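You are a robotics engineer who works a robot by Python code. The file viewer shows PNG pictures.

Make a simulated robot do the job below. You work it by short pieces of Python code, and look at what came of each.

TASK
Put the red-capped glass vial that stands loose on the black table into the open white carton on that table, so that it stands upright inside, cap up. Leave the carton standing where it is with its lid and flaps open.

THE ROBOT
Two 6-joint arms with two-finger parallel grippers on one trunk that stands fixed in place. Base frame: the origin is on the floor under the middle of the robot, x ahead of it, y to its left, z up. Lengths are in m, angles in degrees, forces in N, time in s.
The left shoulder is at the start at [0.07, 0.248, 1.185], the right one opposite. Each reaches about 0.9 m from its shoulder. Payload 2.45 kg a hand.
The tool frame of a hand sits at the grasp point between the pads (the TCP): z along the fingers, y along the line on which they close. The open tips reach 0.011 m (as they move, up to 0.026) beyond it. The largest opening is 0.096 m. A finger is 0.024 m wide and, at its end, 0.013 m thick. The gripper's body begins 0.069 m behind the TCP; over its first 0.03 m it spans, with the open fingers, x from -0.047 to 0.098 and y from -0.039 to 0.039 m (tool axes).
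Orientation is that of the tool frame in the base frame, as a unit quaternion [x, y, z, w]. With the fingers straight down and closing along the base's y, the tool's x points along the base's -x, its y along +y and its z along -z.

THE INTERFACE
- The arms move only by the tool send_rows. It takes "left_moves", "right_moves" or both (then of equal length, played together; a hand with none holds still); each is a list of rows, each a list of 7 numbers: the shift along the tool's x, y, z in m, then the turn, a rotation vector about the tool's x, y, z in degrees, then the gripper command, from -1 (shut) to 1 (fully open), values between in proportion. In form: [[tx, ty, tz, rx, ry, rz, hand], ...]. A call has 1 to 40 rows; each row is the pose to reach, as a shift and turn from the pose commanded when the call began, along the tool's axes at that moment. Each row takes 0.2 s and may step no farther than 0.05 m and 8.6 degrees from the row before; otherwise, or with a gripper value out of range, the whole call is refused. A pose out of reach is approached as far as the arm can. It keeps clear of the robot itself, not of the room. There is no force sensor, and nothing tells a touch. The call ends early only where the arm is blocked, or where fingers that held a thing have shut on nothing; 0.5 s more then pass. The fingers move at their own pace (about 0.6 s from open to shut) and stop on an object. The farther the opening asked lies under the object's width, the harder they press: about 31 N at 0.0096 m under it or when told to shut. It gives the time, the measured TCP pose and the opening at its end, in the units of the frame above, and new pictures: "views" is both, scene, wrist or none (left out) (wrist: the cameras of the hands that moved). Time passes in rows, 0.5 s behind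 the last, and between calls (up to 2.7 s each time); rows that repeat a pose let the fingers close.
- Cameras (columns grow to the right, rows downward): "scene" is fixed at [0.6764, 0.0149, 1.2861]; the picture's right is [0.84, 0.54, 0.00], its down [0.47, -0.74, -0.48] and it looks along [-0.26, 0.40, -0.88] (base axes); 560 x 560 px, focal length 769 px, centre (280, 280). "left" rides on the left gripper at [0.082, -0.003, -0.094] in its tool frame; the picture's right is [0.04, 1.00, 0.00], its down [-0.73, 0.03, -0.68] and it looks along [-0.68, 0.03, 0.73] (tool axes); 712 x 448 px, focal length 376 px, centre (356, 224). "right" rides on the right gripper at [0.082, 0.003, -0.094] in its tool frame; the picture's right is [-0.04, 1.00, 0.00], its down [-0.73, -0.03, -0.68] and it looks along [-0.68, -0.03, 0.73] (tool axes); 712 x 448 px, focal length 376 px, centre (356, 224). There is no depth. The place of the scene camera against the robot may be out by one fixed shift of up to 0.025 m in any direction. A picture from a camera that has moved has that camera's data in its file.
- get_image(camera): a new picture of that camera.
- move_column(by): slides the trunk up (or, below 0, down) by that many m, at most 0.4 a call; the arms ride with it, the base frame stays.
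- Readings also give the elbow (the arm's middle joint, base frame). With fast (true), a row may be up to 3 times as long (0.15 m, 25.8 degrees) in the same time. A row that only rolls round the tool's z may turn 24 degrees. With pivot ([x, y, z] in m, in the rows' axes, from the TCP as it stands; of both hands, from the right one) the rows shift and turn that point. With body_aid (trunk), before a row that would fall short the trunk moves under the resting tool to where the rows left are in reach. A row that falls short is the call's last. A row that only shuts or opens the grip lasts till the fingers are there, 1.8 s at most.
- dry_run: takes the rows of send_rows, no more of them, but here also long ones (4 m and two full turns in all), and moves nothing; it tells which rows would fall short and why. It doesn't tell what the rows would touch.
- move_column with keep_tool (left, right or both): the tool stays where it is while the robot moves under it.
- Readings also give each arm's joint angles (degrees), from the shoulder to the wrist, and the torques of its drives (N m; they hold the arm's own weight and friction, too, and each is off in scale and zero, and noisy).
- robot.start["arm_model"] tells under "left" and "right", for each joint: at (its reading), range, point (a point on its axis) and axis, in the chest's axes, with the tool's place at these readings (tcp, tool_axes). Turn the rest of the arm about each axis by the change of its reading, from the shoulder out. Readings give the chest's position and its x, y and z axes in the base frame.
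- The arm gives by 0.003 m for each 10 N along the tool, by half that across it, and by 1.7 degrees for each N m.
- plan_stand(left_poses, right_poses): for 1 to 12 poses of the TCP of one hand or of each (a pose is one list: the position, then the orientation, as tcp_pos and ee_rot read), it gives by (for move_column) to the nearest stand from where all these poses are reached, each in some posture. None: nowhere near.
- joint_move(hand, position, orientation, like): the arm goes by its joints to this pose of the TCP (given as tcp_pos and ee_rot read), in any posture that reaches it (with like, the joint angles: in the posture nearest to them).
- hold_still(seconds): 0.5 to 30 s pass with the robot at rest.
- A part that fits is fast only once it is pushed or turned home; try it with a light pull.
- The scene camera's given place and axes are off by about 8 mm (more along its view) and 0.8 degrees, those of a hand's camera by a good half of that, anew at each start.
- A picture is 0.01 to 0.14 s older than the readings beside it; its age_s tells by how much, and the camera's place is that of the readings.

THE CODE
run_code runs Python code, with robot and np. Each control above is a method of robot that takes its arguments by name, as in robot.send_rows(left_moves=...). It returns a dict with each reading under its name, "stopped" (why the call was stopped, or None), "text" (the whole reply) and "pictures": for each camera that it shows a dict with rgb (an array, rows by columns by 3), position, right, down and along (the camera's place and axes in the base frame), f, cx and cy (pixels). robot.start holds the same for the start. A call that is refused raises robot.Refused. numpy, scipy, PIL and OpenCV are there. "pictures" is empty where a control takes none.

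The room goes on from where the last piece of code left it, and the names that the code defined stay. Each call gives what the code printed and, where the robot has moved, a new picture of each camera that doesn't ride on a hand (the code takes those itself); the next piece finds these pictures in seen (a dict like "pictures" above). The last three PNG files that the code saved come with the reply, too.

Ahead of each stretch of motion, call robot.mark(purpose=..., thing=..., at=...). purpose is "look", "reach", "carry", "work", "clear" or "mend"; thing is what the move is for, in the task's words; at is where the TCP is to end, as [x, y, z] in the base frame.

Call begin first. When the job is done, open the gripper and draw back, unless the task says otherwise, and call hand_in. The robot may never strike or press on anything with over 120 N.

Request:
begin()

```text
The code runs in /workdir/runs/start0.
time: 0.0
left_tcp_pos: [0.425, 0.4272, 0.7978]
left_ee_rot: [0.0, 1.0, -0.001, -0.001]
left_width: 0.0959
left_joint angles: [119.9, 39.3, 0.0, 113.8, -90.0, -18.3, 54.6]
left_joint torques: [15.07, -4.32, -0.06, -2.43, -0.09, -0.24, 0.29]
left_elbow: [0.3377, 0.486, 1.3032]
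right_tcp_pos: [0.6467, 0.0217, 0.7162]
right_ee_rot: [0.0, 1.0, -0.002, -0.002]
right_width: 0.0958
right_joint angles: [78.1, -23.6, 0.0, 25.4, -5.9, -53.7, 26.7]
right_joint torques: [27.27, -2.96, -1.29, -6.43, -0.15, 0.05, -0.13]
right_elbow: [0.4028, -0.0988, 1.0826]
trunk travel left (down, up): [-0.669, 0.171]
chest position: [0.0045, 0.0033, 1.1842]
chest axes: [[1.0, 0.0, -0.0042], [0.0, 1.0, -0.0021], [0.0042, 0.0021, 1.0]]
at 0 s; pictures: scene
```

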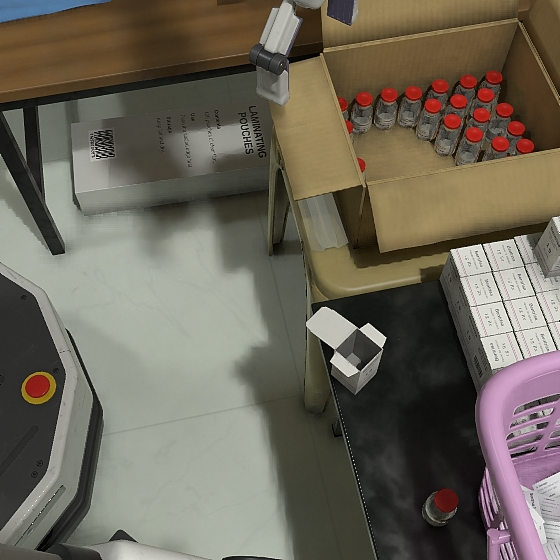

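```python
from PIL import Image
print(robot.start.keys())
print(robot.start['arm_model'])
P={}
for c in ['scene','left','right']:
    r=robot.get_image(camera=c)
    p=r['pictures'][c]
    P[c]=p
    print(c,{k:v for k,v in p.items() if k!='rgb'})
    im=Image.fromarray(p['rgb'])
    if c=='scene': im=im.resize((1120,1120),Image.LANCZOS)
    im.save(c+'0.png')
```

```text
dict_keys(['stopped', 'text', 'time', 'left_tcp_pos', 'left_ee_rot', 'left_width', 'left_joint angles', 'left_joint torques', 'left_elbow', 'right_tcp_pos', 'right_ee_rot', 'right_width', 'right_joint angles', 'right_joint torques', 'right_elbow', 'trunk travel left (down, up)', 'chest position', 'chest axes', 'pictures', 'arm_model'])
{'left': {'at': [119.91, 39.3, 0.0, 113.81, -89.99, -18.33, 54.57], 'range': [[-66.0, 170.0], [-23.0, 147.0], [0.0, 0.0], [2.0, 144.0], [-164.0, 164.0], [-115.0, 115.0], [-172.0, 172.0]], 'point': [[0.065, 0.1735, 0.0009], [0.065, 0.2458, 0.001], [0.1404, 0.3171, 0.045], [0.332, 0.4835, 0.1208], [0.3761, 0.4762, 0.0266], [0.4162, 0.4225, -0.1742], [0.4166, 0.4227, -0.2291]], 'axis': [[0.0, -1.0, -0.0021], [-0.5023, -0.0018, 0.8647], [0.0, 0.0, 0.0], [-0.5476, 0.7745, -0.3165], [-0.1894, 0.2537, 0.9486], [-0.8149, -0.5796, -0.0077], [-0.0075, -0.0028, 1.0]], 'slides': [False, False, False, False, False, False, False], 'tcp': [0.4178, 0.4231, -0.3807], 'tool_axes': [[-1.0, 0.0001, -0.0075], [0.0001, 1.0, 0.0028], [0.0075, 0.0028, -1.0]]}, 'right': {'at': [78.14, -23.58, 0.0, 25.36, -5.9, -53.72, 26.66], 'range': [[-66.0, 170.0], [-23.0, 147.0], [0.0, 0.0], [2.0, 144.0], [-164.0, 164.0], [-115.0, 115.0], [-172.0, 172.0]], 'point': [[0.065, -0.1784, 0.0002], [0.065, -0.2507, 0.0], [0.1662, -0.2055, -0.0207], [0.3961, -0.1001, -0.0994], [0.4859, -0.0587, -0.1327], [0.6393, 0.018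, -0.2566], [0.6397, 0.0182, -0.3116]], 'axis': [[0.0, -1.0, -0.0021], [-0.2013, 0.002, -0.9795], [0.0, 0.0, 0.0], [-0.3919, 0.9163, 0.0824], [0.7249, 0.3628, -0.5855], [0.448, -0.894, 0.0008], [0.0072, 0.0027, -1.0]], 'slides': [False, False, False, False, False, False, False], 'tcp': [0.6408, 0.0186, -0.4632], 'tool_axes': [[-1.0, 0.0007, -0.0072], [0.0007, 1.0, 0.0027], [0.0072, 0.0027, -1.0]]}}
scene {'position': array([0.6764, 0.0149, 1.2861]), 'right': array([0.8433, 0.5374, 0.    ]), 'down': array([ 0.4726, -0.7416, -0.476 ]), 'along': array([-0.2558,  0.4014, -0.8795]), 'f': 769.3, 'cx': 280.0, 'cy': 280.0, 'age_s': 0.032}
left {'position': array([0.3418, 0.4238, 0.8935]), 'right': array([-3.910e-02,  9.992e-01, -9.000e-04]), 'down': array([0.7343, 0.0294, 0.6781]), 'along': array([ 0.6776,  0.0258, -0.735 ]), 'f': 375.7, 'cx': 356.0, 'cy': 224.0, 'age_s': 0.036}
right {'position': array([0.5639, 0.0244, 0.8108]), 'right': array([ 0.0411,  0.9992, -0.0024]), 'down': array([ 0.7351, -0.0286,  0.6774]), 'along': array([ 0.6768, -0.0296, -0.7356]), 'f': 375.7, 'cx': 356.0, 'cy': 224.0, 'age_s': 0.025}
at 0 s; pictures: scene0.png, left0.png, right0.png
```

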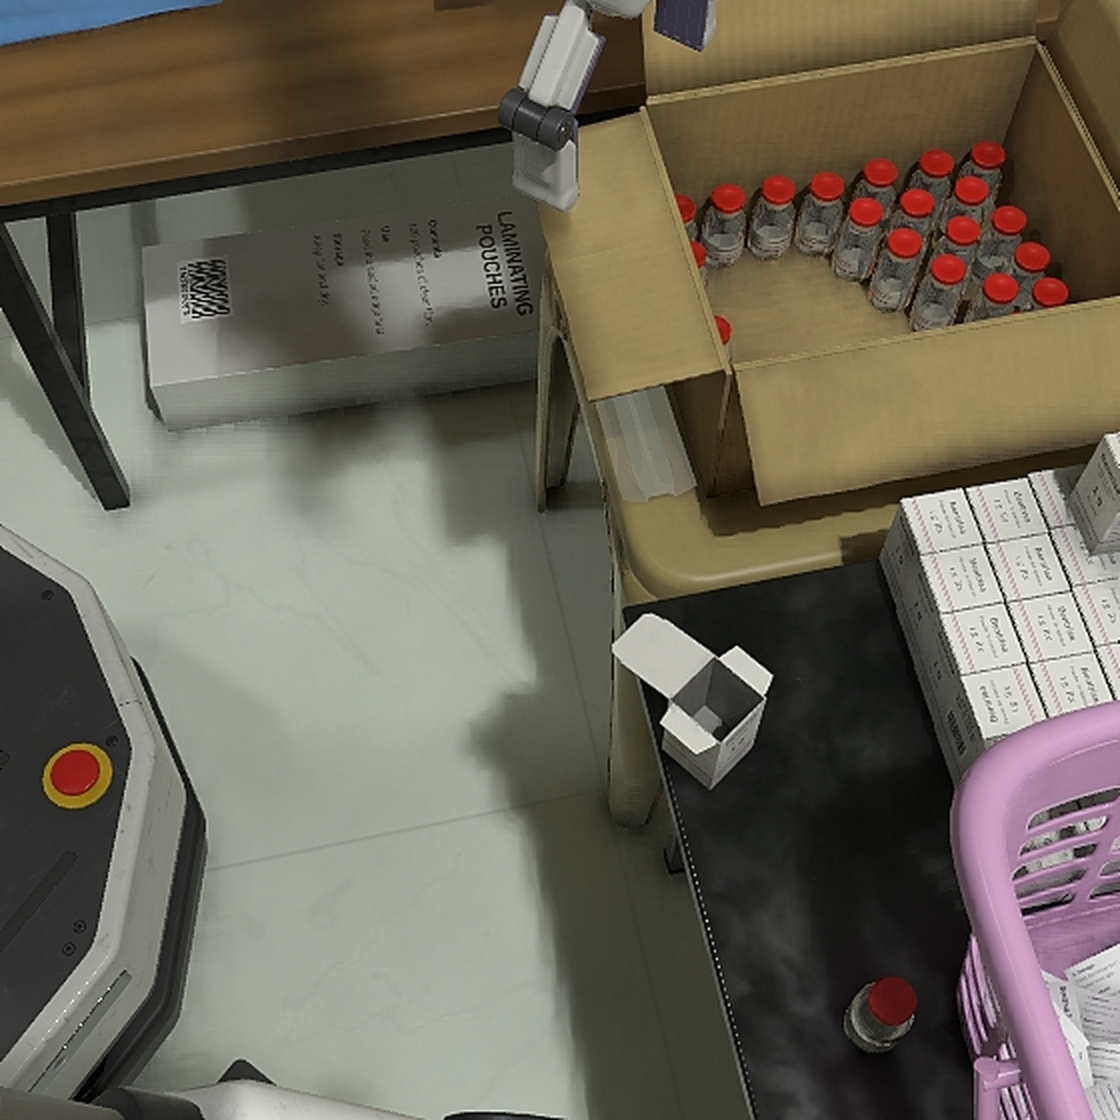

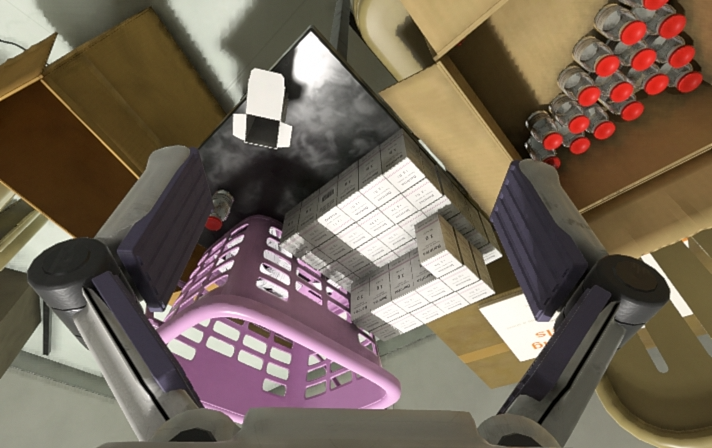

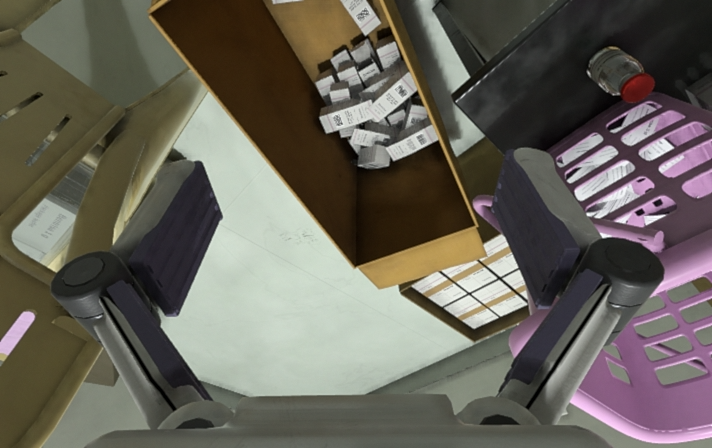

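```python
import cv2
from PIL import ImageDraw
def crop(p,box,s,name,grid=10):
    im=Image.fromarray(p['rgb']).crop(box)
    im=im.resize((im.width*s,im.height*s),Image.BICUBIC)
    d=ImageDraw.Draw(im)
    for u in range((box[0]//grid+1)*grid,box[2],grid):
        x=(u-box[0])*s; d.line([(x,0),(x,8)],fill=(0,255,0)); d.text((x+2,8),str(u),fill=(0,255,0))
    for v in range((box[1]//grid+1)*grid,box[3],grid):
        y=(v-box[1])*s; d.line([(0,y),(8,y)],fill=(0,255,0)); d.text((10,y-4),str(v),fill=(0,255,0))
    im.save(name)
    return im
crop(P['scene'],(295,295,395,405),10,'a.png')
crop(P['left'],(195,55,315,240),6,'b.png')
crop(P['right'],(570,30,680,120),10,'c.png')
```

```text
at 0 s; pictures: a.png, b.png, c.png
```

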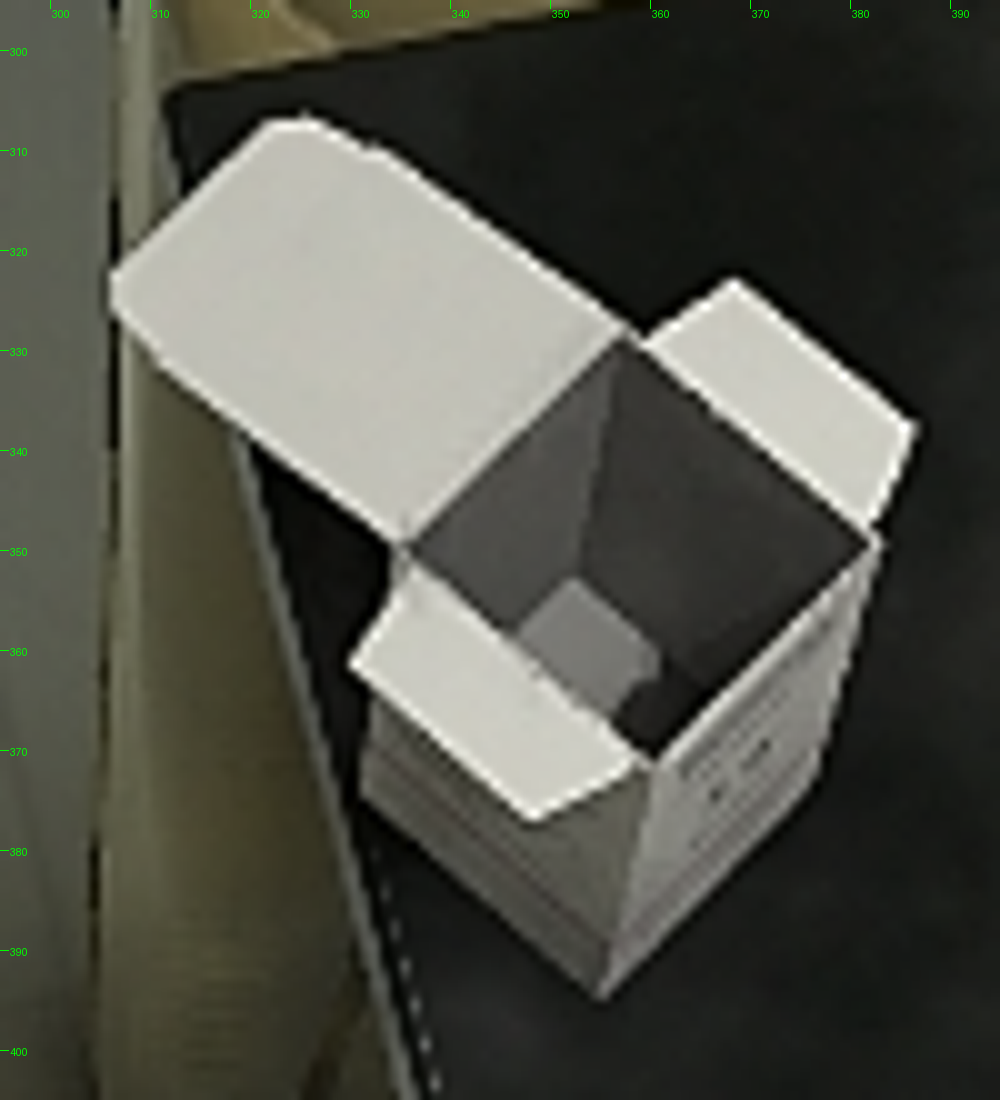

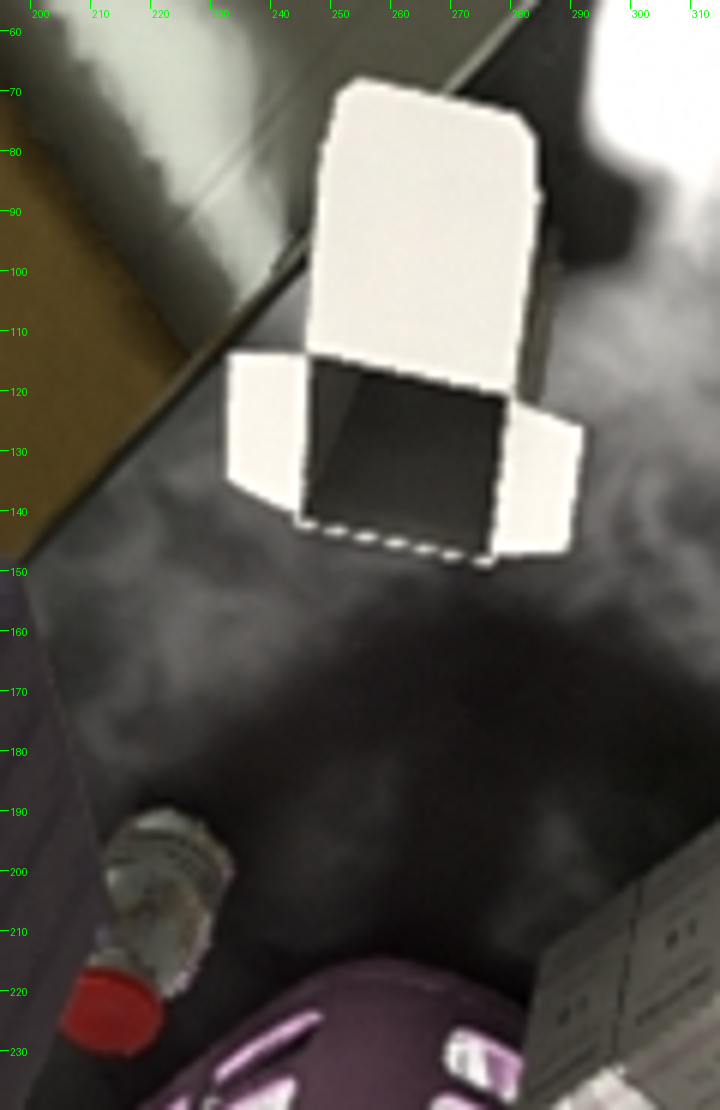

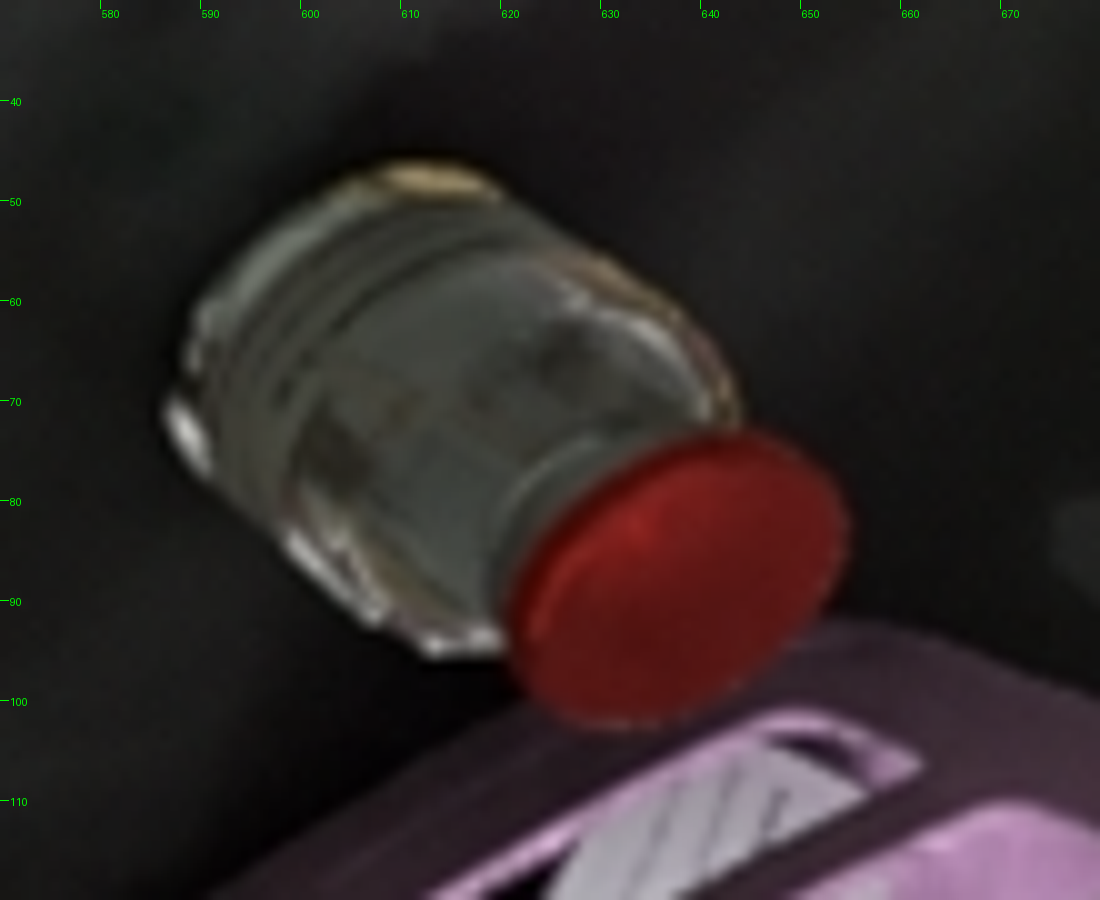

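```python
def ray(p,u,v):
    d=np.array(p['along'])+np.array(p['right'])*(u-p['cx'])/p['f']+np.array(p['down'])*(v-p['cy'])/p['f']
    return np.array(p['position']),d/np.linalg.norm(d)
def tri(*obs):
    A=np.zeros((3,3));b=np.zeros(3);R=[]
    for p,u,v in obs:
        o,d=ray(p,u,v);M=np.eye(3)-np.outer(d,d);A+=M;b+=M@o;R.append((o,M))
    x=np.linalg.solve(A,b)
    return x,[round(float(np.linalg.norm(M@(x-o))),4) for o,M in R]
def onz(p,u,v,z):
    o,d=ray(p,u,v);return o+d*(z-o[2])/d[2]
def proj(p,X):
    d=np.array(X)-p['position'];z=d@p['along']
    return np.array([p['cx']+p['f']*(d@p['right'])/z,p['cy']+p['f']*(d@p['down'])/z])
np.set_printoptions(precision=4,suppress=True)
S,L,Rr=P['scene'],P['left'],P['right']
print('cap LR',tri((L,213.3,224),(Rr,638.5,88.7)))
print('cap SR',tri((S,446.5,500),(Rr,638.5,88.7)))
print('cap SL',tri((S,446.5,500),(L,213.3,224)))
cs=[(335.5,350),(357.5,328),(382.5,349),(360.3,371.5)]
cl=[(246.3,114),(280,120.7),(277.3,148.5),(245,142)]
for a,b in zip(cs,cl): print(tri((S,*a),(L,*b)))
print('table corner',tri((S,311,304),(L,311,28)))
crop(S,(400,465,520,545),9,'a.png')
crop(S,(420,200,560,560),3,'b.png',20)
crop(L,(130,10,520,440),3,'c.png',20)
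```

```text
cap LR (array([0.6961, 0.2429, 0.5178]), [0.0001, 0.0001])
cap SR (array([0.7188, 0.2634, 0.4811]), [0.009, 0.009])
cap SL (array([0.7175, 0.2423, 0.5042]), [0.0099, 0.0099])
(array([0.5424, 0.3188, 0.5146]), [0.0102, 0.0102])
(array([0.5496, 0.3545, 0.5132]), [0.0103, 0.0103])
(array([0.5853, 0.3476, 0.5124]), [0.0101, 0.0101])
(array([0.5776, 0.3117, 0.5137]), [0.0102, 0.0102])
table corner (array([0.4738, 0.3851, 0.4415]), [0.0101, 0.0101])
at 0 s; pictures: a.png, b.png, c.png
```

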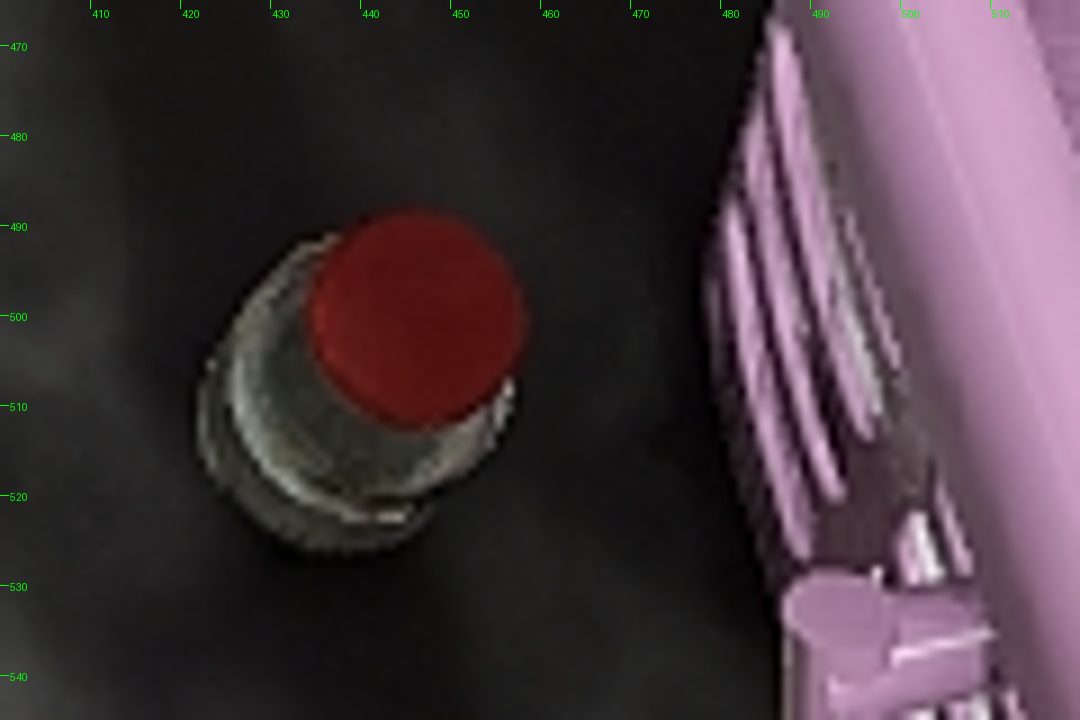

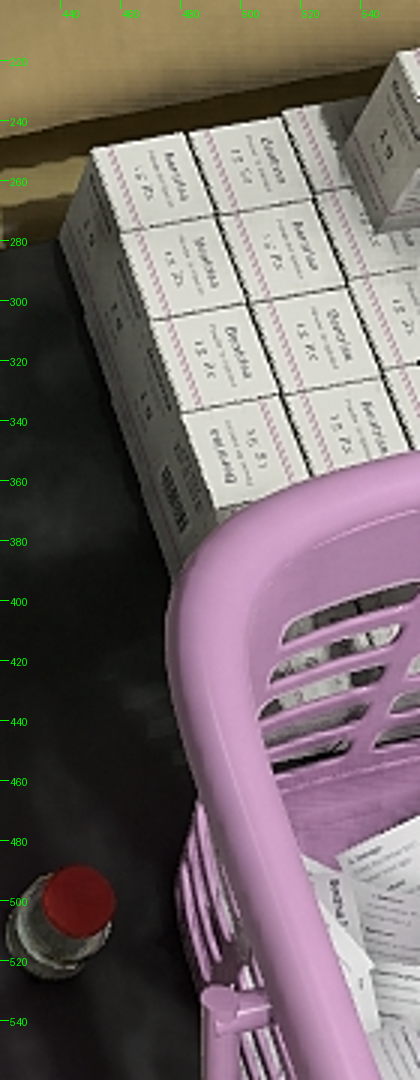

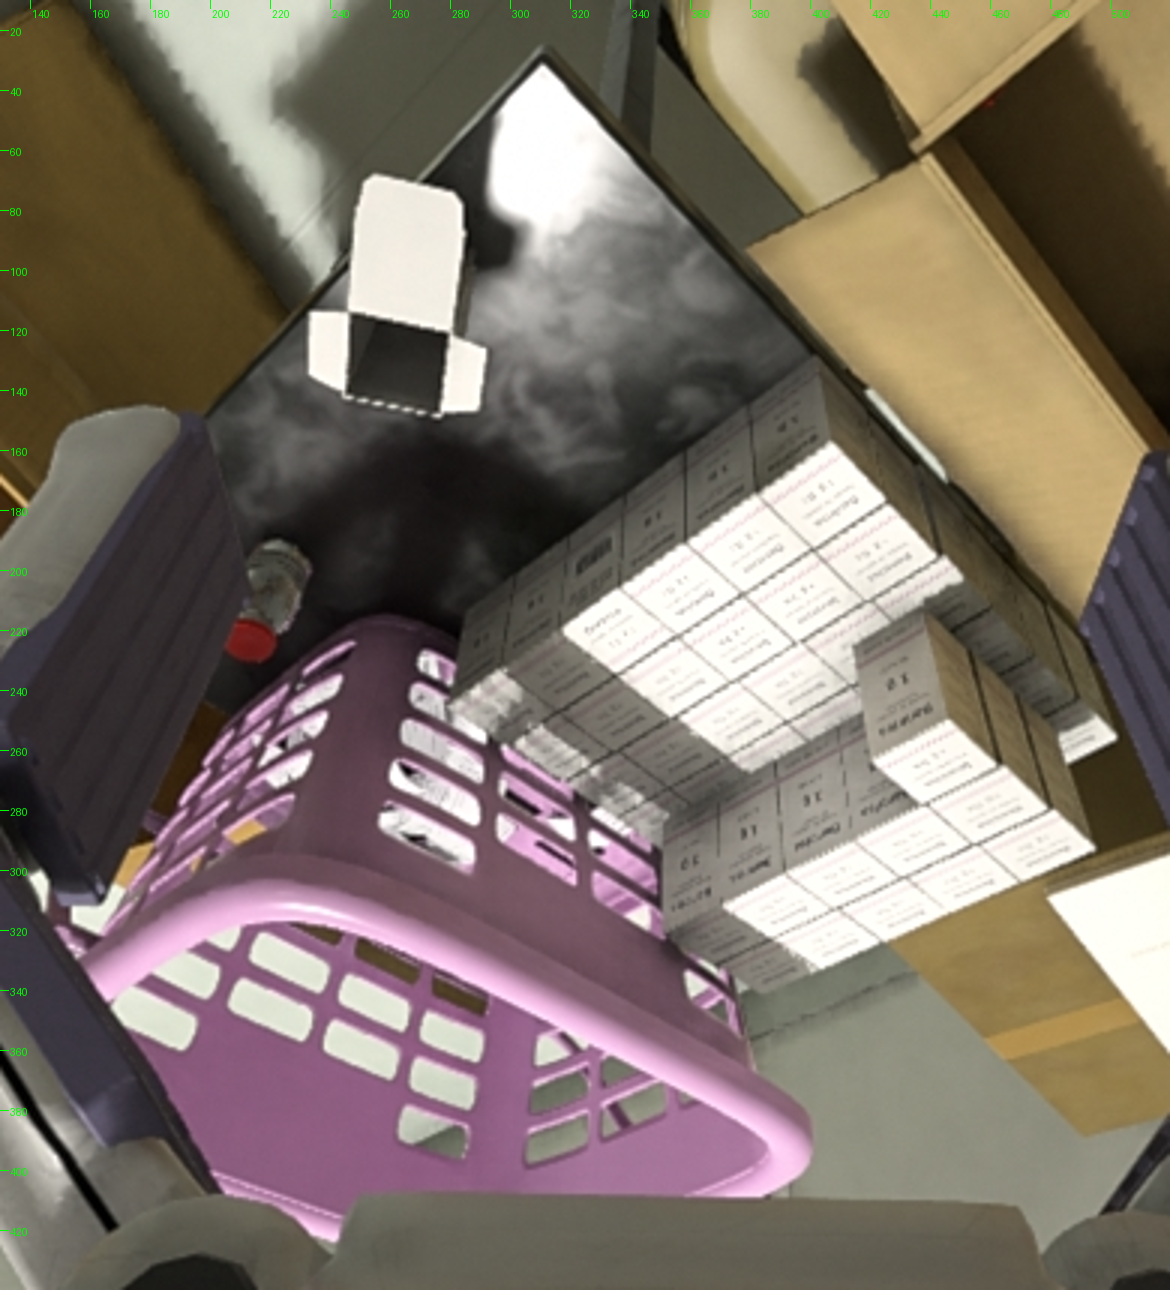

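```python
print(onz(S,446.5,500,0.518))
crop(Rr,(430,0,712,448),3,'a.png',20)
crop(S,(230,0,380,130),7,'b.png',10)
for y in (-0.048,-0.061,0.048,0.061):
    for x in (-.012,.012):
        print(x,y,proj(S,[0.425+x,0.4272+y,0.7978-0.011]))
```

```text
[0.7232 0.246  0.518 ]
-0.012 -0.048 [248.9443  94.9875]
0.012 -0.048 [272.7292 106.7256]
-0.012 -0.061 [240.394  104.9505]
0.012 -0.061 [264.2905 116.8794]
-0.012 0.048 [308.0888  26.0717]
0.012 0.048 [331.0659  36.5321]
-0.012 0.061 [315.5948  17.3256]
0.012 0.061 [338.465   27.6291]
at 0 s; pictures: a.png, b.png
```

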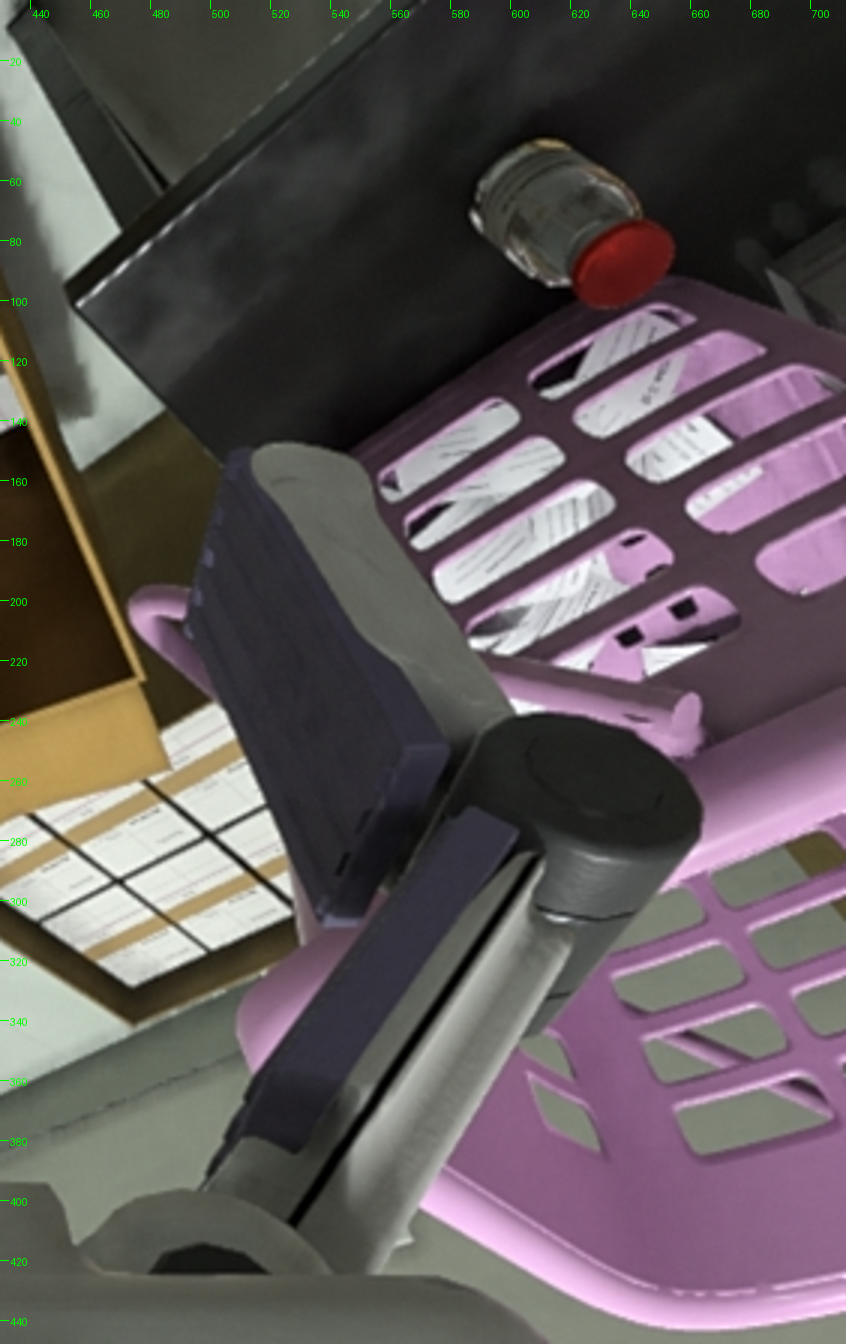

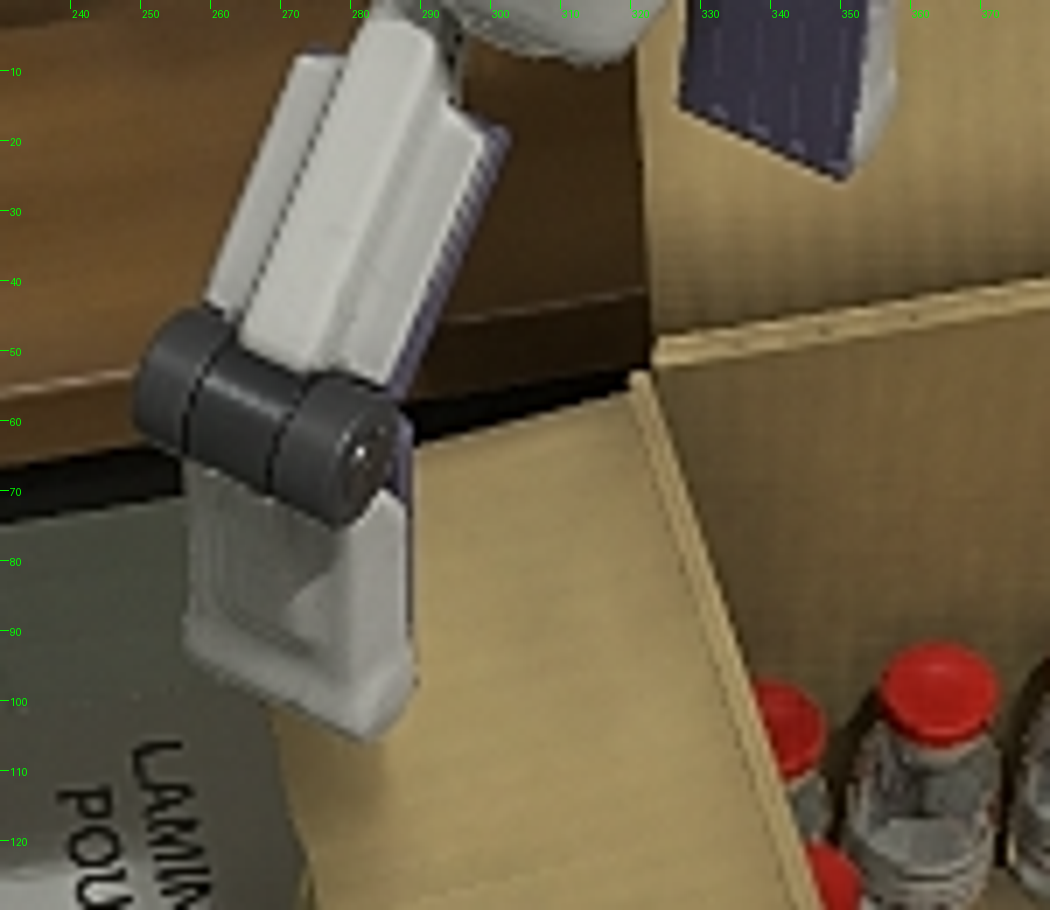

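```python
from scipy.spatial.transform import Rotation as Rot
from scipy.optimize import least_squares
st=robot.start
def pose(r,h): return np.array(r[h+'_tcp_pos']),Rot.from_quat(r[h+'_ee_rot']).as_matrix()
for h,p in (('left',L),('right',Rr)):
    t,R=pose(st,h)
    p['tcp']=t;p['R']=R;p['cam']=h
    for y in(-.048,.048):
        for x in (-.012,.012):
            print(h,x,y,proj(p,t+R@np.array([x,y,.011])))
S['cam']='scene';S['R']=np.eye(3)
a=crop(L,(150,130,250,230),6,'a.png');b=crop(L,(470,140,570,240),6,'a.png')
c=crop(Rr,(150,140,250,240),6,'a.png');d=crop(Rr,(470,130,570,230),6,'a.png')
W=Image.new('RGB',(1200,1200));W.paste(a,(0,0));W.paste(b,(600,0));W.paste(c,(0,600));W.paste(d,(600,600));W.save('a.png')
```

```text
left -0.012 -0.048 [228.1843 214.1191]
left 0.012 -0.048 [214.3858 160.1398]
left -0.012 0.048 [480.1953 221.3059]
left 0.012 0.048 [498.758  169.3451]
right -0.012 -0.048 [233.8622 223.1365]
right 0.012 -0.048 [215.2392 170.9833]
right -0.012 0.048 [487.8728 215.0903]
right 0.012 0.048 [502.195  160.8078]
at 0 s; pictures: a.png
```

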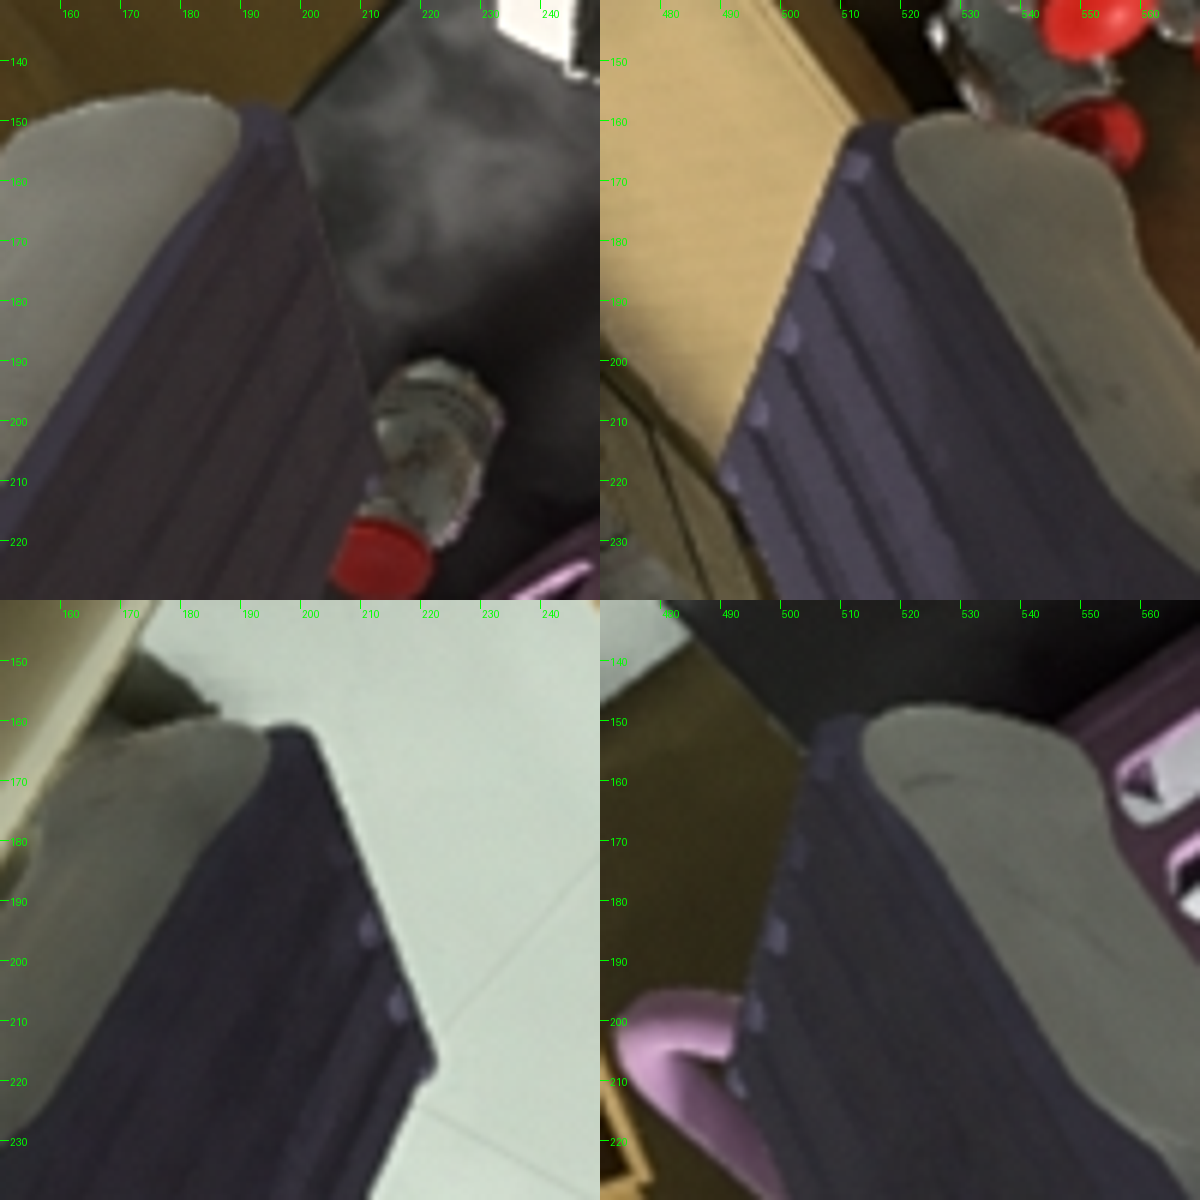

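```python
def corr(p,c):
    # c: 6 numbers, shift (m) and turn (rad) in camera axes
    A=np.array([p['right'],p['down'],p['along']]).T
    q=dict(p);B=A@Rot.from_rotvec(c[3:6]).as_matrix()
    q['position']=np.array(p['position'])+A@c[:3];q['right'],q['down'],q['along']=B.T
    return q
FL={(1,-1):(198.5,148),(-1,1):(489.7,210),(1,1):(511.5,160)}
FR={(1,-1):(202.5,161),(-1,-1):(223.5,218),(-1,1):(491,209.5),(1,1):(506,149.5)}
FS={(1,1):(327,15),(-1,1):(350.7,25.5),(-1,-1):(289.5,98)}
def carton(c):
    x,y,zt,yaw,w,h=c
    e1=np.array([np.cos(yaw),np.sin(yaw),0]);e2=np.array([-np.sin(yaw),np.cos(yaw),0])
    bot=[np.array([x,y,zt])+a*w/2*e1+b*w/2*e2 for a,b in((-1,-1),(-1,1),(1,1),(1,-1))]
    return [b+[0,0,h] for b in bot],bot
def res(x):
    s,l,r=corr(S,x[:6]),corr(L,x[6:12]),corr(Rr,x[12:18])
    fg=x[18:21];cap=x[21:24];top,bot=carton(x[24:30]);tc=np.array([x[30],x[31],x[26]]);sb=np.array([x[32],x[33],x[26]]);hp=x[34:37]
    o=[x[:3]/.016,x[3:6]/.01,x[6:9]/[.003,.003,.005],x[9:12]/.006,x[12:15]/[.003,.003,.005],x[15:18]/.006,(fg-[.012,.049,.011])/[.001,.0015,.002]]
    for cam,src,F in((l,L,FL),(r,Rr,FR),(s,L,FS)):
        for (a,b),uv in F.items(): o.append((proj(cam,src['tcp']+src['R']@(fg*[a,b,1]))-uv)/2)
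    o+=[proj(s,cap)-(446.5,500),proj(l,cap)-(213.3,224),(proj(r,cap)-(638.5,88.7))/1.5]
    vb=np.array([cap[0],cap[1],x[26]])
    o+=[(proj(s,vb)-(437.5,510.5))/1.5,(proj(l,vb)-(223,199))/2,(proj(r,vb)-(605,63))/3]
    for t,a,b in zip(top,cs,cl): o+=[(proj(s,t)-a)/.6,(proj(l,t)-b)/.6]
    for t,a in zip(bot,[(330.7,374.5),(352.7,352.5),(377,372.5),(355.2,395)]): o.append((proj(s,t)-a)/.6)
    o+=[proj(s,tc)-(311,304),(proj(l,tc)-(311,29))/2]
    o+=[proj(s,sb)-(439.5,278),proj(l,sb)-(402,131),proj(s,sb+[0,0,x[29]])-(450.5,249.5),proj(l,sb+[0,0,x[29]])-(407,156)]
    o+=[(proj(s,hp)-(493,532))/3,(proj(r,hp)-(659,238))/3]
    return np.concatenate(o)
x0=np.r_[np.zeros(18),.012,.049,.011,.696,.243,.518,.55,.33,.46,-.2,.036,.07,.47,.38,.6,.48,.73,.2,.65]
f=least_squares(res,x0,x_scale=.01);x=f.x
sd=np.sqrt(np.diag(np.linalg.inv(f.jac.T@f.jac)))
print(f.cost);print(x[:6],x[6:12],x[12:18],x[18:21],sep='\n');print('cap',x[21:24],sd[21:24]);print('carton',x[24:30],sd[24:30]);print(x[30:]);print(f.fun.round(1))
X0=x.copy()
s_,l_,r_=corr(S,x[:6]),corr(L,x[6:12]),corr(Rr,x[12:18])
```

```text
19.321125944282365
[-0.0126  0.0091  0.0289  0.0133 -0.0026 -0.0004]
[0.0003 0.0028 0.0073 0.0004 0.0009 0.0002]
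[ 0.0016  0.0025  0.0034 -0.0003 -0.0011 -0.    ]
[0.012  0.0495 0.0109]
cap [0.701  0.2449 0.5155] [0.002  0.0017 0.0034]
carton [ 0.5546  0.3311  0.4599 -0.1944  0.0352  0.0642] [0.0013 0.0013 0.0035 0.0089 0.0003 0.0013]
[0.4688 0.38   0.5802 0.4915 0.7345 0.2001 0.6494]
[-0.8  0.6  1.8  1.3 -0.3 -0.   0.1  0.9  1.5  0.1  0.2  0.   0.5  0.8
  0.7 -0.  -0.2 -0.  -0.   0.3 -0.   0.5 -0.3  0.   1.9 -0.4 -1.1  0.
  0.6 -0.2 -0.7  0.2 -0.8  0.3  0.9 -0.1 -0.   0.   0.  -0.2  0.6  0.5
 -0.6  0.1 -0.3 -0.1 -0.1 -0.5  1.3  0.5 -0.5 -0.1  0.1 -0.9  0.3  0.
 -0.9 -0.5  0.   0.3 -0.   0.6  0.2 -0.4  0.6  0.6  0.8  0.1  0.7  1.3
 -1.3 -0.6  0.3 -1.3  0.5  0.4 -0.9 -0.  -0.6 -0.8  0.5  0.6 -0.1 -0.1
 -1.7 -0.1  0.2 -0.   1.1 -0.  -0.2 -0.1  0.1]
at 0 s; pictures: none, as the robot has not moved
```

```python
c0=X0[24:30];e1=np.array([np.cos(c0[3]),np.sin(c0[3]),0]);e2=np.array([-np.sin(c0[3]),np.cos(c0[3]),0]);ct=np.array([c0[0],c0[1],c0[2]+c0[5]])
for n,a,b in [('flap-y back',(329.7,361.3),(233,113.7)),('flap-y front',(348.3,377.3),(233,134.7)),('flap+y back',(368.5,322.5),(292.3,126.3)),('flap+y front',(386.8,337.7),(290,146.7)),('lid',(322,307),(281.5,74)),('lid',(306,322.5),(254.5,67.7))]:
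    X,e=tri((s_,*a),(l_,*b));d=X-ct;print(n,np.array([d@e1,d@e2,d[2]]),e)
cap=X0[21:24]
print('cap dia',np.linalg.norm(onz(s_,434.5,500,cap[2])-onz(s_,458.5,500,cap[2])),np.linalg.norm(onz(s_,446.5,488,cap[2])-onz(s_,446.5,512.7,cap[2])))
print('body',np.linalg.norm(onz(s_,427,498.5,.49)-onz(s_,452,517,.49)))
# basket rim
for z in (.65,.66,.67,.68,.69):
    print(z,'S',[onz(s_,*a,z)[:2].round(3) for a in[(475,410),(479,440),(490,480),(515,555),(500,370),(555,352)]])
    print('   L',[onz(l_,*a,z)[:2].round(3) for a in[(160,330),(190,308),(230,301),(270,313),(330,343)]])
    print('   R',[onz(r_,*a,z)[:2].round(3) for a in[(710,230),(665,252),(530,315)]])
```

```text
flap-y back [-0.0135 -0.0309 -0.0006] [0.0004, 0.0004]
flap-y front [ 0.0119 -0.0307 -0.0012] [0.0004, 0.0004]
flap+y back [-0.0135  0.0309 -0.0009] [0.0002, 0.0002]
flap+y front [ 0.012   0.0311 -0.0011] [0.0002, 0.0002]
lid [-0.0637  0.0133 -0.0079] [0.0003, 0.0003]
lid [-0.0636 -0.0127 -0.0076] [0.0006, 0.0006]
cap dia 0.02280678125288804 0.023310360062690785
body 0.028818756087450145
0.65 S [array([0.681, 0.281]), array([0.695, 0.259]), array([0.716, 0.235]), array([0.756, 0.193]), array([0.683, 0.324]), array([0.716, 0.365])]
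   L [array([0.748, 0.21 ]), array([0.702, 0.256]), array([0.687, 0.303]), array([0.708, 0.343]), array([0.77 , 0.409])]
   R [array([0.728, 0.226]), array([0.746, 0.209]), array([0.812, 0.145])]
0.66 S [array([0.68 , 0.276]), array([0.694, 0.255]), array([0.715, 0.231]), array([0.754, 0.19 ]), array([0.683, 0.319]), array([0.715, 0.359])]
   L [array([0.732, 0.219]), array([0.687, 0.263]), array([0.673, 0.308]), array([0.693, 0.346]), array([0.752, 0.41 ])]
   R [array([0.718, 0.213]), array([0.735, 0.198]), array([0.797, 0.137])]
0.67 S [array([0.68 , 0.272]), array([0.693, 0.251]), array([0.714, 0.227]), array([0.753, 0.187]), array([0.683, 0.314]), array([0.714, 0.353])]
   L [array([0.715, 0.228]), array([0.673, 0.27 ]), array([0.659, 0.313]), array([0.678, 0.35 ]), array([0.735, 0.41 ])]
   R [array([0.708, 0.201]), array([0.724, 0.186]), array([0.782, 0.13 ])]
0.68 S [array([0.68 , 0.267]), array([0.693, 0.247]), array([0.713, 0.224]), array([0.751, 0.184]), array([0.682, 0.309]), array([0.713, 0.347])]
   L [array([0.698, 0.237]), array([0.658, 0.277]), array([0.645, 0.318]), array([0.663, 0.353]), array([0.717, 0.411])]
   R [array([0.698, 0.188]), array([0.713, 0.175]), array([0.767, 0.122])]
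0.69 S [array([0.68 , 0.263]), array([0.692, 0.243]), array([0.712, 0.22 ]), array([0.75 , 0.181]), array([0.682, 0.304]), array([0.712, 0.342])]
   L [array([0.682, 0.245]), array([0.643, 0.284]), array([0.631, 0.323]), array([0.648, 0.356]), array([0.7  , 0.412])]
   R [array([0.688, 0.176]), array([0.702, 0.164]), array([0.751, 0.115])]
at 0 s; pictures: none, as the robot has not moved
```

```python
print('front flap corner',tri((s_,380.5,252),(l_,379,92)))
print('box corner',tri((s_,366,184),(l_,438,60)))
print('side flap corner',tri((s_,295,200),(l_,400,-5)))
print('table corner R',onz(r_,455,100,.46))
def ori(az,th):
    az,th=np.radians([az,th]);a=np.array([np.cos(az),np.sin(az),0])
    z=a*np.sin(th)+np.array([0,0,-np.cos(th)]);y=np.array([-a[1],a[0],0]);return np.array([np.cross(y,z),y,z]).T
def q(R): return list(Rot.from_matrix(R).as_quat())
Rg=ori(40,35);Rc=ori(-11,35)
off=np.array([0.005,0,0.018])
G=cap-Rg@off;C=ct+[0,0,.009]-Rc@off
ps=[list(G)+q(Rg),list(G-Rg[:,2]*.08)+q(Rg),list(C)+q(Rc),list(C+[0,0,.08])+q(Rc)]
print(G,C)
print(robot.plan_stand(left_poses=ps)['text'])
def row(t0,R0,t,R,g): return list(R0.T@(t-t0))+list(Rot.from_matrix(R0.T@R).as_rotvec(degrees=True))+[g]
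t0,R0=pose(st,'left')
print(robot.dry_run(left_moves=[row(t0,R0,G-Rg[:,2]*.08,Rg,0),row(t0,R0,G,Rg,0),row(t0,R0,C+[0,0,.08],Rc,0),row(t0,R0,C,Rc,0)])['text'])
```

```text
front flap corner (array([0.5126, 0.4553, 0.5088]), [0.0007, 0.0007])
box corner (array([0.4637, 0.5011, 0.5502]), [0.0003, 0.0003])
side flap corner (array([0.4102, 0.4549, 0.5398]), [0.0105, 0.0105])
table corner R [0.7305 0.1141 0.46  ]
[0.6963 0.2408 0.5331] [0.5485 0.3323 0.5507]
by: -0.4
left hand would fall short: row 2, 3, 4 (row 2: the arm is stretched; short by 0.041 m and 0.0 degrees; another posture of the arm reaches the last pose; with body_aid the robot looks for a place from which the rows are in reach)
at 0 s; pictures: scene
```

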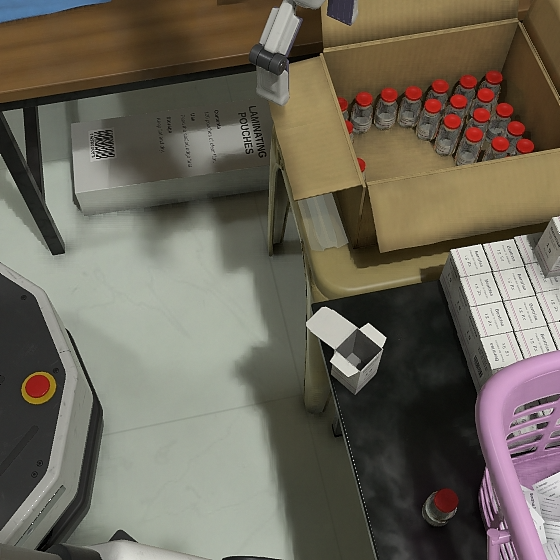

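```python
AM=st['arm_model']
def fk(h,qd,cp,ca):
    m=AM[h];R=np.eye(3);t=np.zeros(3);pts=[]
    for i in range(7):
        p=np.array(m['point'][i]);a=np.array(m['axis'][i]);pts.append(R@p+t)
        if not a.any(): continue
        Ri=Rot.from_rotvec(a/np.linalg.norm(a)*np.radians(qd[i]-m['at'][i])).as_matrix()
        t=R@(p-Ri@p)+t;R=R@Ri
    A=np.array(ca).T
    return A@(R@m['tcp']+t)+cp,A@R@np.array(m['tool_axes']).T,[A@p+cp for p in pts]
idx=[0,1,3,4,5,6]
def ik(h,t,R,q0,cp,ca):
    rg=np.array(AM[h]['range'])[idx]
    def f(v):
        qq=np.zeros(7);qq[idx]=v;a,B,_=fk(h,qq,cp,ca);return np.r_[a-t,.2*Rot.from_matrix(R.T@B).as_rotvec()]
    s=least_squares(f,np.clip(np.array(q0)[idx],rg[:,0]+.01,rg[:,1]-.01),bounds=(rg[:,0],rg[:,1]))
    qq=np.zeros(7);qq[idx]=s.x;return qq,np.linalg.norm(s.fun)
ca=st['chest axes']
for dz in (-.1,-.15,-.2,-.3):
    cp=np.array(st['chest position'])+[0,0,dz];qq=st['left_joint angles'];print(dz)
    for t,R in((G-Rg[:,2]*.08,Rg),(G,Rg),(C+[0,0,.08],Rc),(C,Rc)):
        qq,e=ik('left',t,R,qq,cp,ca);pts=fk('left',qq,cp,ca)[2];print(qq.round(0),round(e,4),pts[3],pts[5])
    print(' right keep',ik('right',*pose(st,'right'),st['right_joint angles'],cp,ca))
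for p_ in ps: print(robot.plan_stand(left_poses=[p_])['text'])
for z in(.3,.35,.4,.45): print(z,[onz(r_,*a,z).round(3) for a in((477,226),(357,267),(150,10))], onz(l_,47,66,z).round(3),onz(l_,44,80,z).round(3),onz(l_,140,183,z).round(3))
```

```text
-0.1
[ 89. -13.   0.  69. -95. -27. 142.] 0.0 [0.4355 0.1664 1.0483] [0.5703 0.1352 0.7677]
[ 74.  -8.   0.  42. -79. -28. 118.] 0.0 [0.4182 0.1985 0.9505] [0.6055 0.1647 0.7022]
[ 99.  19.   0. 104. -23.  39.  -9.] 0.0 [0.4255 0.37   1.1122] [0.4322 0.3549 0.7998]
[ 87.  15.   0.  92. -25.  40.  -2.] 0.0 [0.4293 0.3491 1.0326] [0.4322 0.3549 0.7198]
 right keep (array([ 93.4517, -23.    ,   0.    ,  38.5594,   6.0995, -56.6831,
        19.5117]), np.float64(0.020431458116185717))
-0.15
[ 97. -14.   0.  77. -94. -26. 143.] 0.0 [0.4354 0.1595 1.0489] [0.5703 0.1352 0.7677]
[ 84.  -8.   0.  56. -85. -26. 126.] 0.0 [0.4356 0.1939 0.9632] [0.6055 0.1647 0.7022]
[108.  21.   0. 111. -20.  36. -13.] 0.0 [0.4132 0.384  1.1107] [0.4322 0.3549 0.7998]
[ 95.  17.   0. 100. -24.  39.  -6.] 0.0 [0.4292 0.3619 1.0325] [0.4322 0.3549 0.7198]
 right keep (array([100.5067, -23.    ,   0.    ,  43.6134,  10.4648, -58.8213,
        16.9469]), np.float64(0.026081185572003555))
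-0.2
[105. -15.   0.  83. -91. -24. 141.] 0.0 [0.4288 0.1528 1.0461] [0.5703 0.1352 0.7677]
[ 92.  -9.   0.  66. -86. -25. 129.] 0.0 [0.4414 0.1894 0.9673] [0.6055 0.1647 0.7022]
[116.  23.   0. 116. -17.  33. -18.] 0.0 [0.3935 0.3977 1.1073] [0.4322 0.3549 0.7998]
[103.  20.   0. 107. -22.  38. -10.] 0.0 [0.4215 0.3756 1.0318] [0.4322 0.3549 0.7198]
 right keep (array([106.6409, -23.    ,   0.    ,  46.5584,  13.552 , -62.1185,
        15.302 ]), np.float64(0.029650382128503853))
-0.3
[119. -17.   0.  91. -75. -21. 126.] 0.0 [0.4003 0.142  1.0302] [0.5703 0.1352 0.7677]
[107. -10.   0.  79. -80. -24. 125.] 0.0 [0.4321 0.1812 0.9621] [0.6055 0.1647 0.7022]
[ 135.   25.    0.  121. -164.  -15.  131.] 0.0259 [0.3311 0.4073 1.1051] [0.4472 0.3511 0.8201]
[ 122.   16.    0.  115. -164.  -20.  139.] 0.049 [0.3912 0.3541 1.0507] [0.4655 0.3255 0.7482]
 right keep (array([116.6641, -23.    ,   0.    ,  47.4018,  16.6633, -71.0295,
        14.5984]), np.float64(0.030698756377944312))
by: -0.4
by: -0.2
by: -0.1
by: 0.0
0.3 [array([1.051, 0.228, 0.3  ]), array([1.158, 0.002, 0.3  ]), array([ 0.675, -0.23 ,  0.3  ])] [ 0.581 -0.043  0.3  ] [ 0.603 -0.059  0.3  ] [0.801 0.023 0.3  ]
0.35 [array([1.004, 0.208, 0.35 ]), array([1.1  , 0.004, 0.35 ]), array([ 0.665, -0.205,  0.35 ])] [ 0.561 -0.003  0.35 ] [ 0.581 -0.018  0.35 ] [0.763 0.057 0.35 ]
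0.4 [array([0.957, 0.189, 0.4  ]), array([1.042, 0.006, 0.4  ]), array([ 0.654, -0.18 ,  0.4  ])] [0.541 0.037 0.4  ] [0.56  0.023 0.4  ] [0.724 0.091 0.4  ]
0.45 [array([0.909, 0.169, 0.45 ]), array([0.985, 0.009, 0.45 ]), array([ 0.644, -0.155,  0.45 ])] [0.522 0.076 0.45 ] [0.538 0.064 0.45 ] [0.686 0.125 0.45 ]
at 0 s; pictures: scene
```

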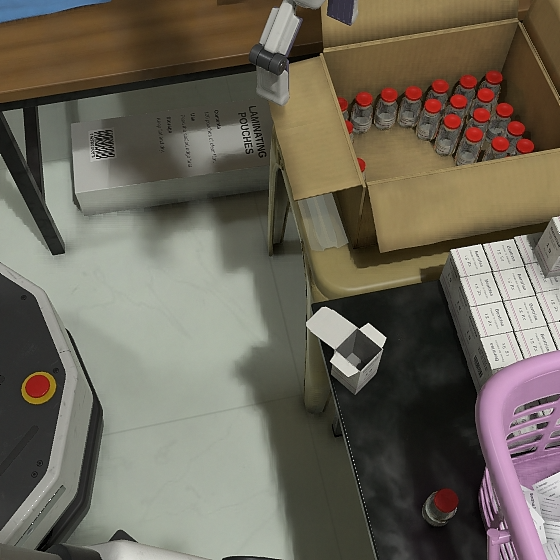

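```python
rim=np.array([[.683,.324],[.678,.30],[.681,.281],[.695,.259],[.716,.235],[.728,.2],[.756,.17]])
rimp=np.array([np.r_[a+(b-a)*s,z] for a,b in zip(rim[:-1],rim[1:]) for s in np.linspace(0,1,8) for z in(.635,.655)])
def clear(t,R):
    d=(rimp-t)@R;lo=np.array([-.047,-.05,-.25]);hi=np.array([.1,.05,-.069])
    return np.linalg.norm(d-np.clip(d,lo,hi),axis=1).min()
for dz in(-.1,):
  cp=np.array(st['chest position'])+[0,0,dz]
  for az in(25,35,45):
    for th in(30,35):
        R=ori(az,th);off=np.array([.005,0,.018]);G=cap-R@off;C=ct+[0,0,.009]-R@off;qq=st['left_joint angles']
        print(az,th,'clear',clear(G,R).round(3))
        for t in(G-R[:,2]*.08,G,C+[0,0,.08],C):
            qq,e=ik('left',t,R,qq,cp,ca);print('   ',qq.round(0),round(e,4))
```

```text
25 30 clear 0.005
    [ 92.  -8.   0.  74.  63.  17. -33.] 0.0
    [ 77.  -5.   0.  48.  97.  15. -71.] 0.0
    [101.   6.   0. 104.  19.  33.  -0.] 0.0
    [88.  5.  0. 91. 18. 33.  2.] 0.0
25 35 clear 0.014
    [ 91.  -9.   0.  77.  51.  24. -19.] 0.0
    [ 77.  -5.   0.  51.  73.  19. -47.] 0.0
    [ 99.   5.   0. 105.  18.  41.   2.] 0.0
    [87.  4.  0. 93. 18. 40.  3.] 0.0
35 30 clear 0.005
    [ 91. -10.   0.  70. -92. -21. 134.] 0.0
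    [ 75.  -6.   0.  43. -69. -22. 104.] 0.0
    [ 101.    2.    0.  100. -140.  -29.  172.] 0.0123
    [  88.    2.    0.   87. -139.  -28.  172.] 0.0131
35 35 clear 0.014
    [ 90. -12.   0.  72.  74.  26. -32.] 0.0
    [ 75.  -7.   0.  46.  93.  24. -58.] 0.0
    [ 99.   2.   0. 103.  30.  39.   3.] 0.0
    [87.  1.  0. 91. 31. 38.  4.] 0.0
45 30 clear 0.0
    [ 89. -12.   0.  64. -73. -26. 124.] 0.0
    [ 72.  -7.   0.  36. -58. -30. 101.] 0.0
    [ 100.    0.    0.   98. -128.  -28.  172.] 0.0084
    [  88.    0.    0.   86. -128.  -28.  172.] 0.0082
45 35 clear 0.006
    [ 88. -13.   0.  65. -85. -30. 137.] 0.0
    [ 72.  -8.   0.  38. -71. -31. 114.] 0.0
    [  99.   -2.    0.   98. -126.  -33.  172.] 0.0146
    [  87.   -2.    0.   85. -126.  -33.  172.] 0.0131
at 0 s; pictures: none, as the robot has not moved
```

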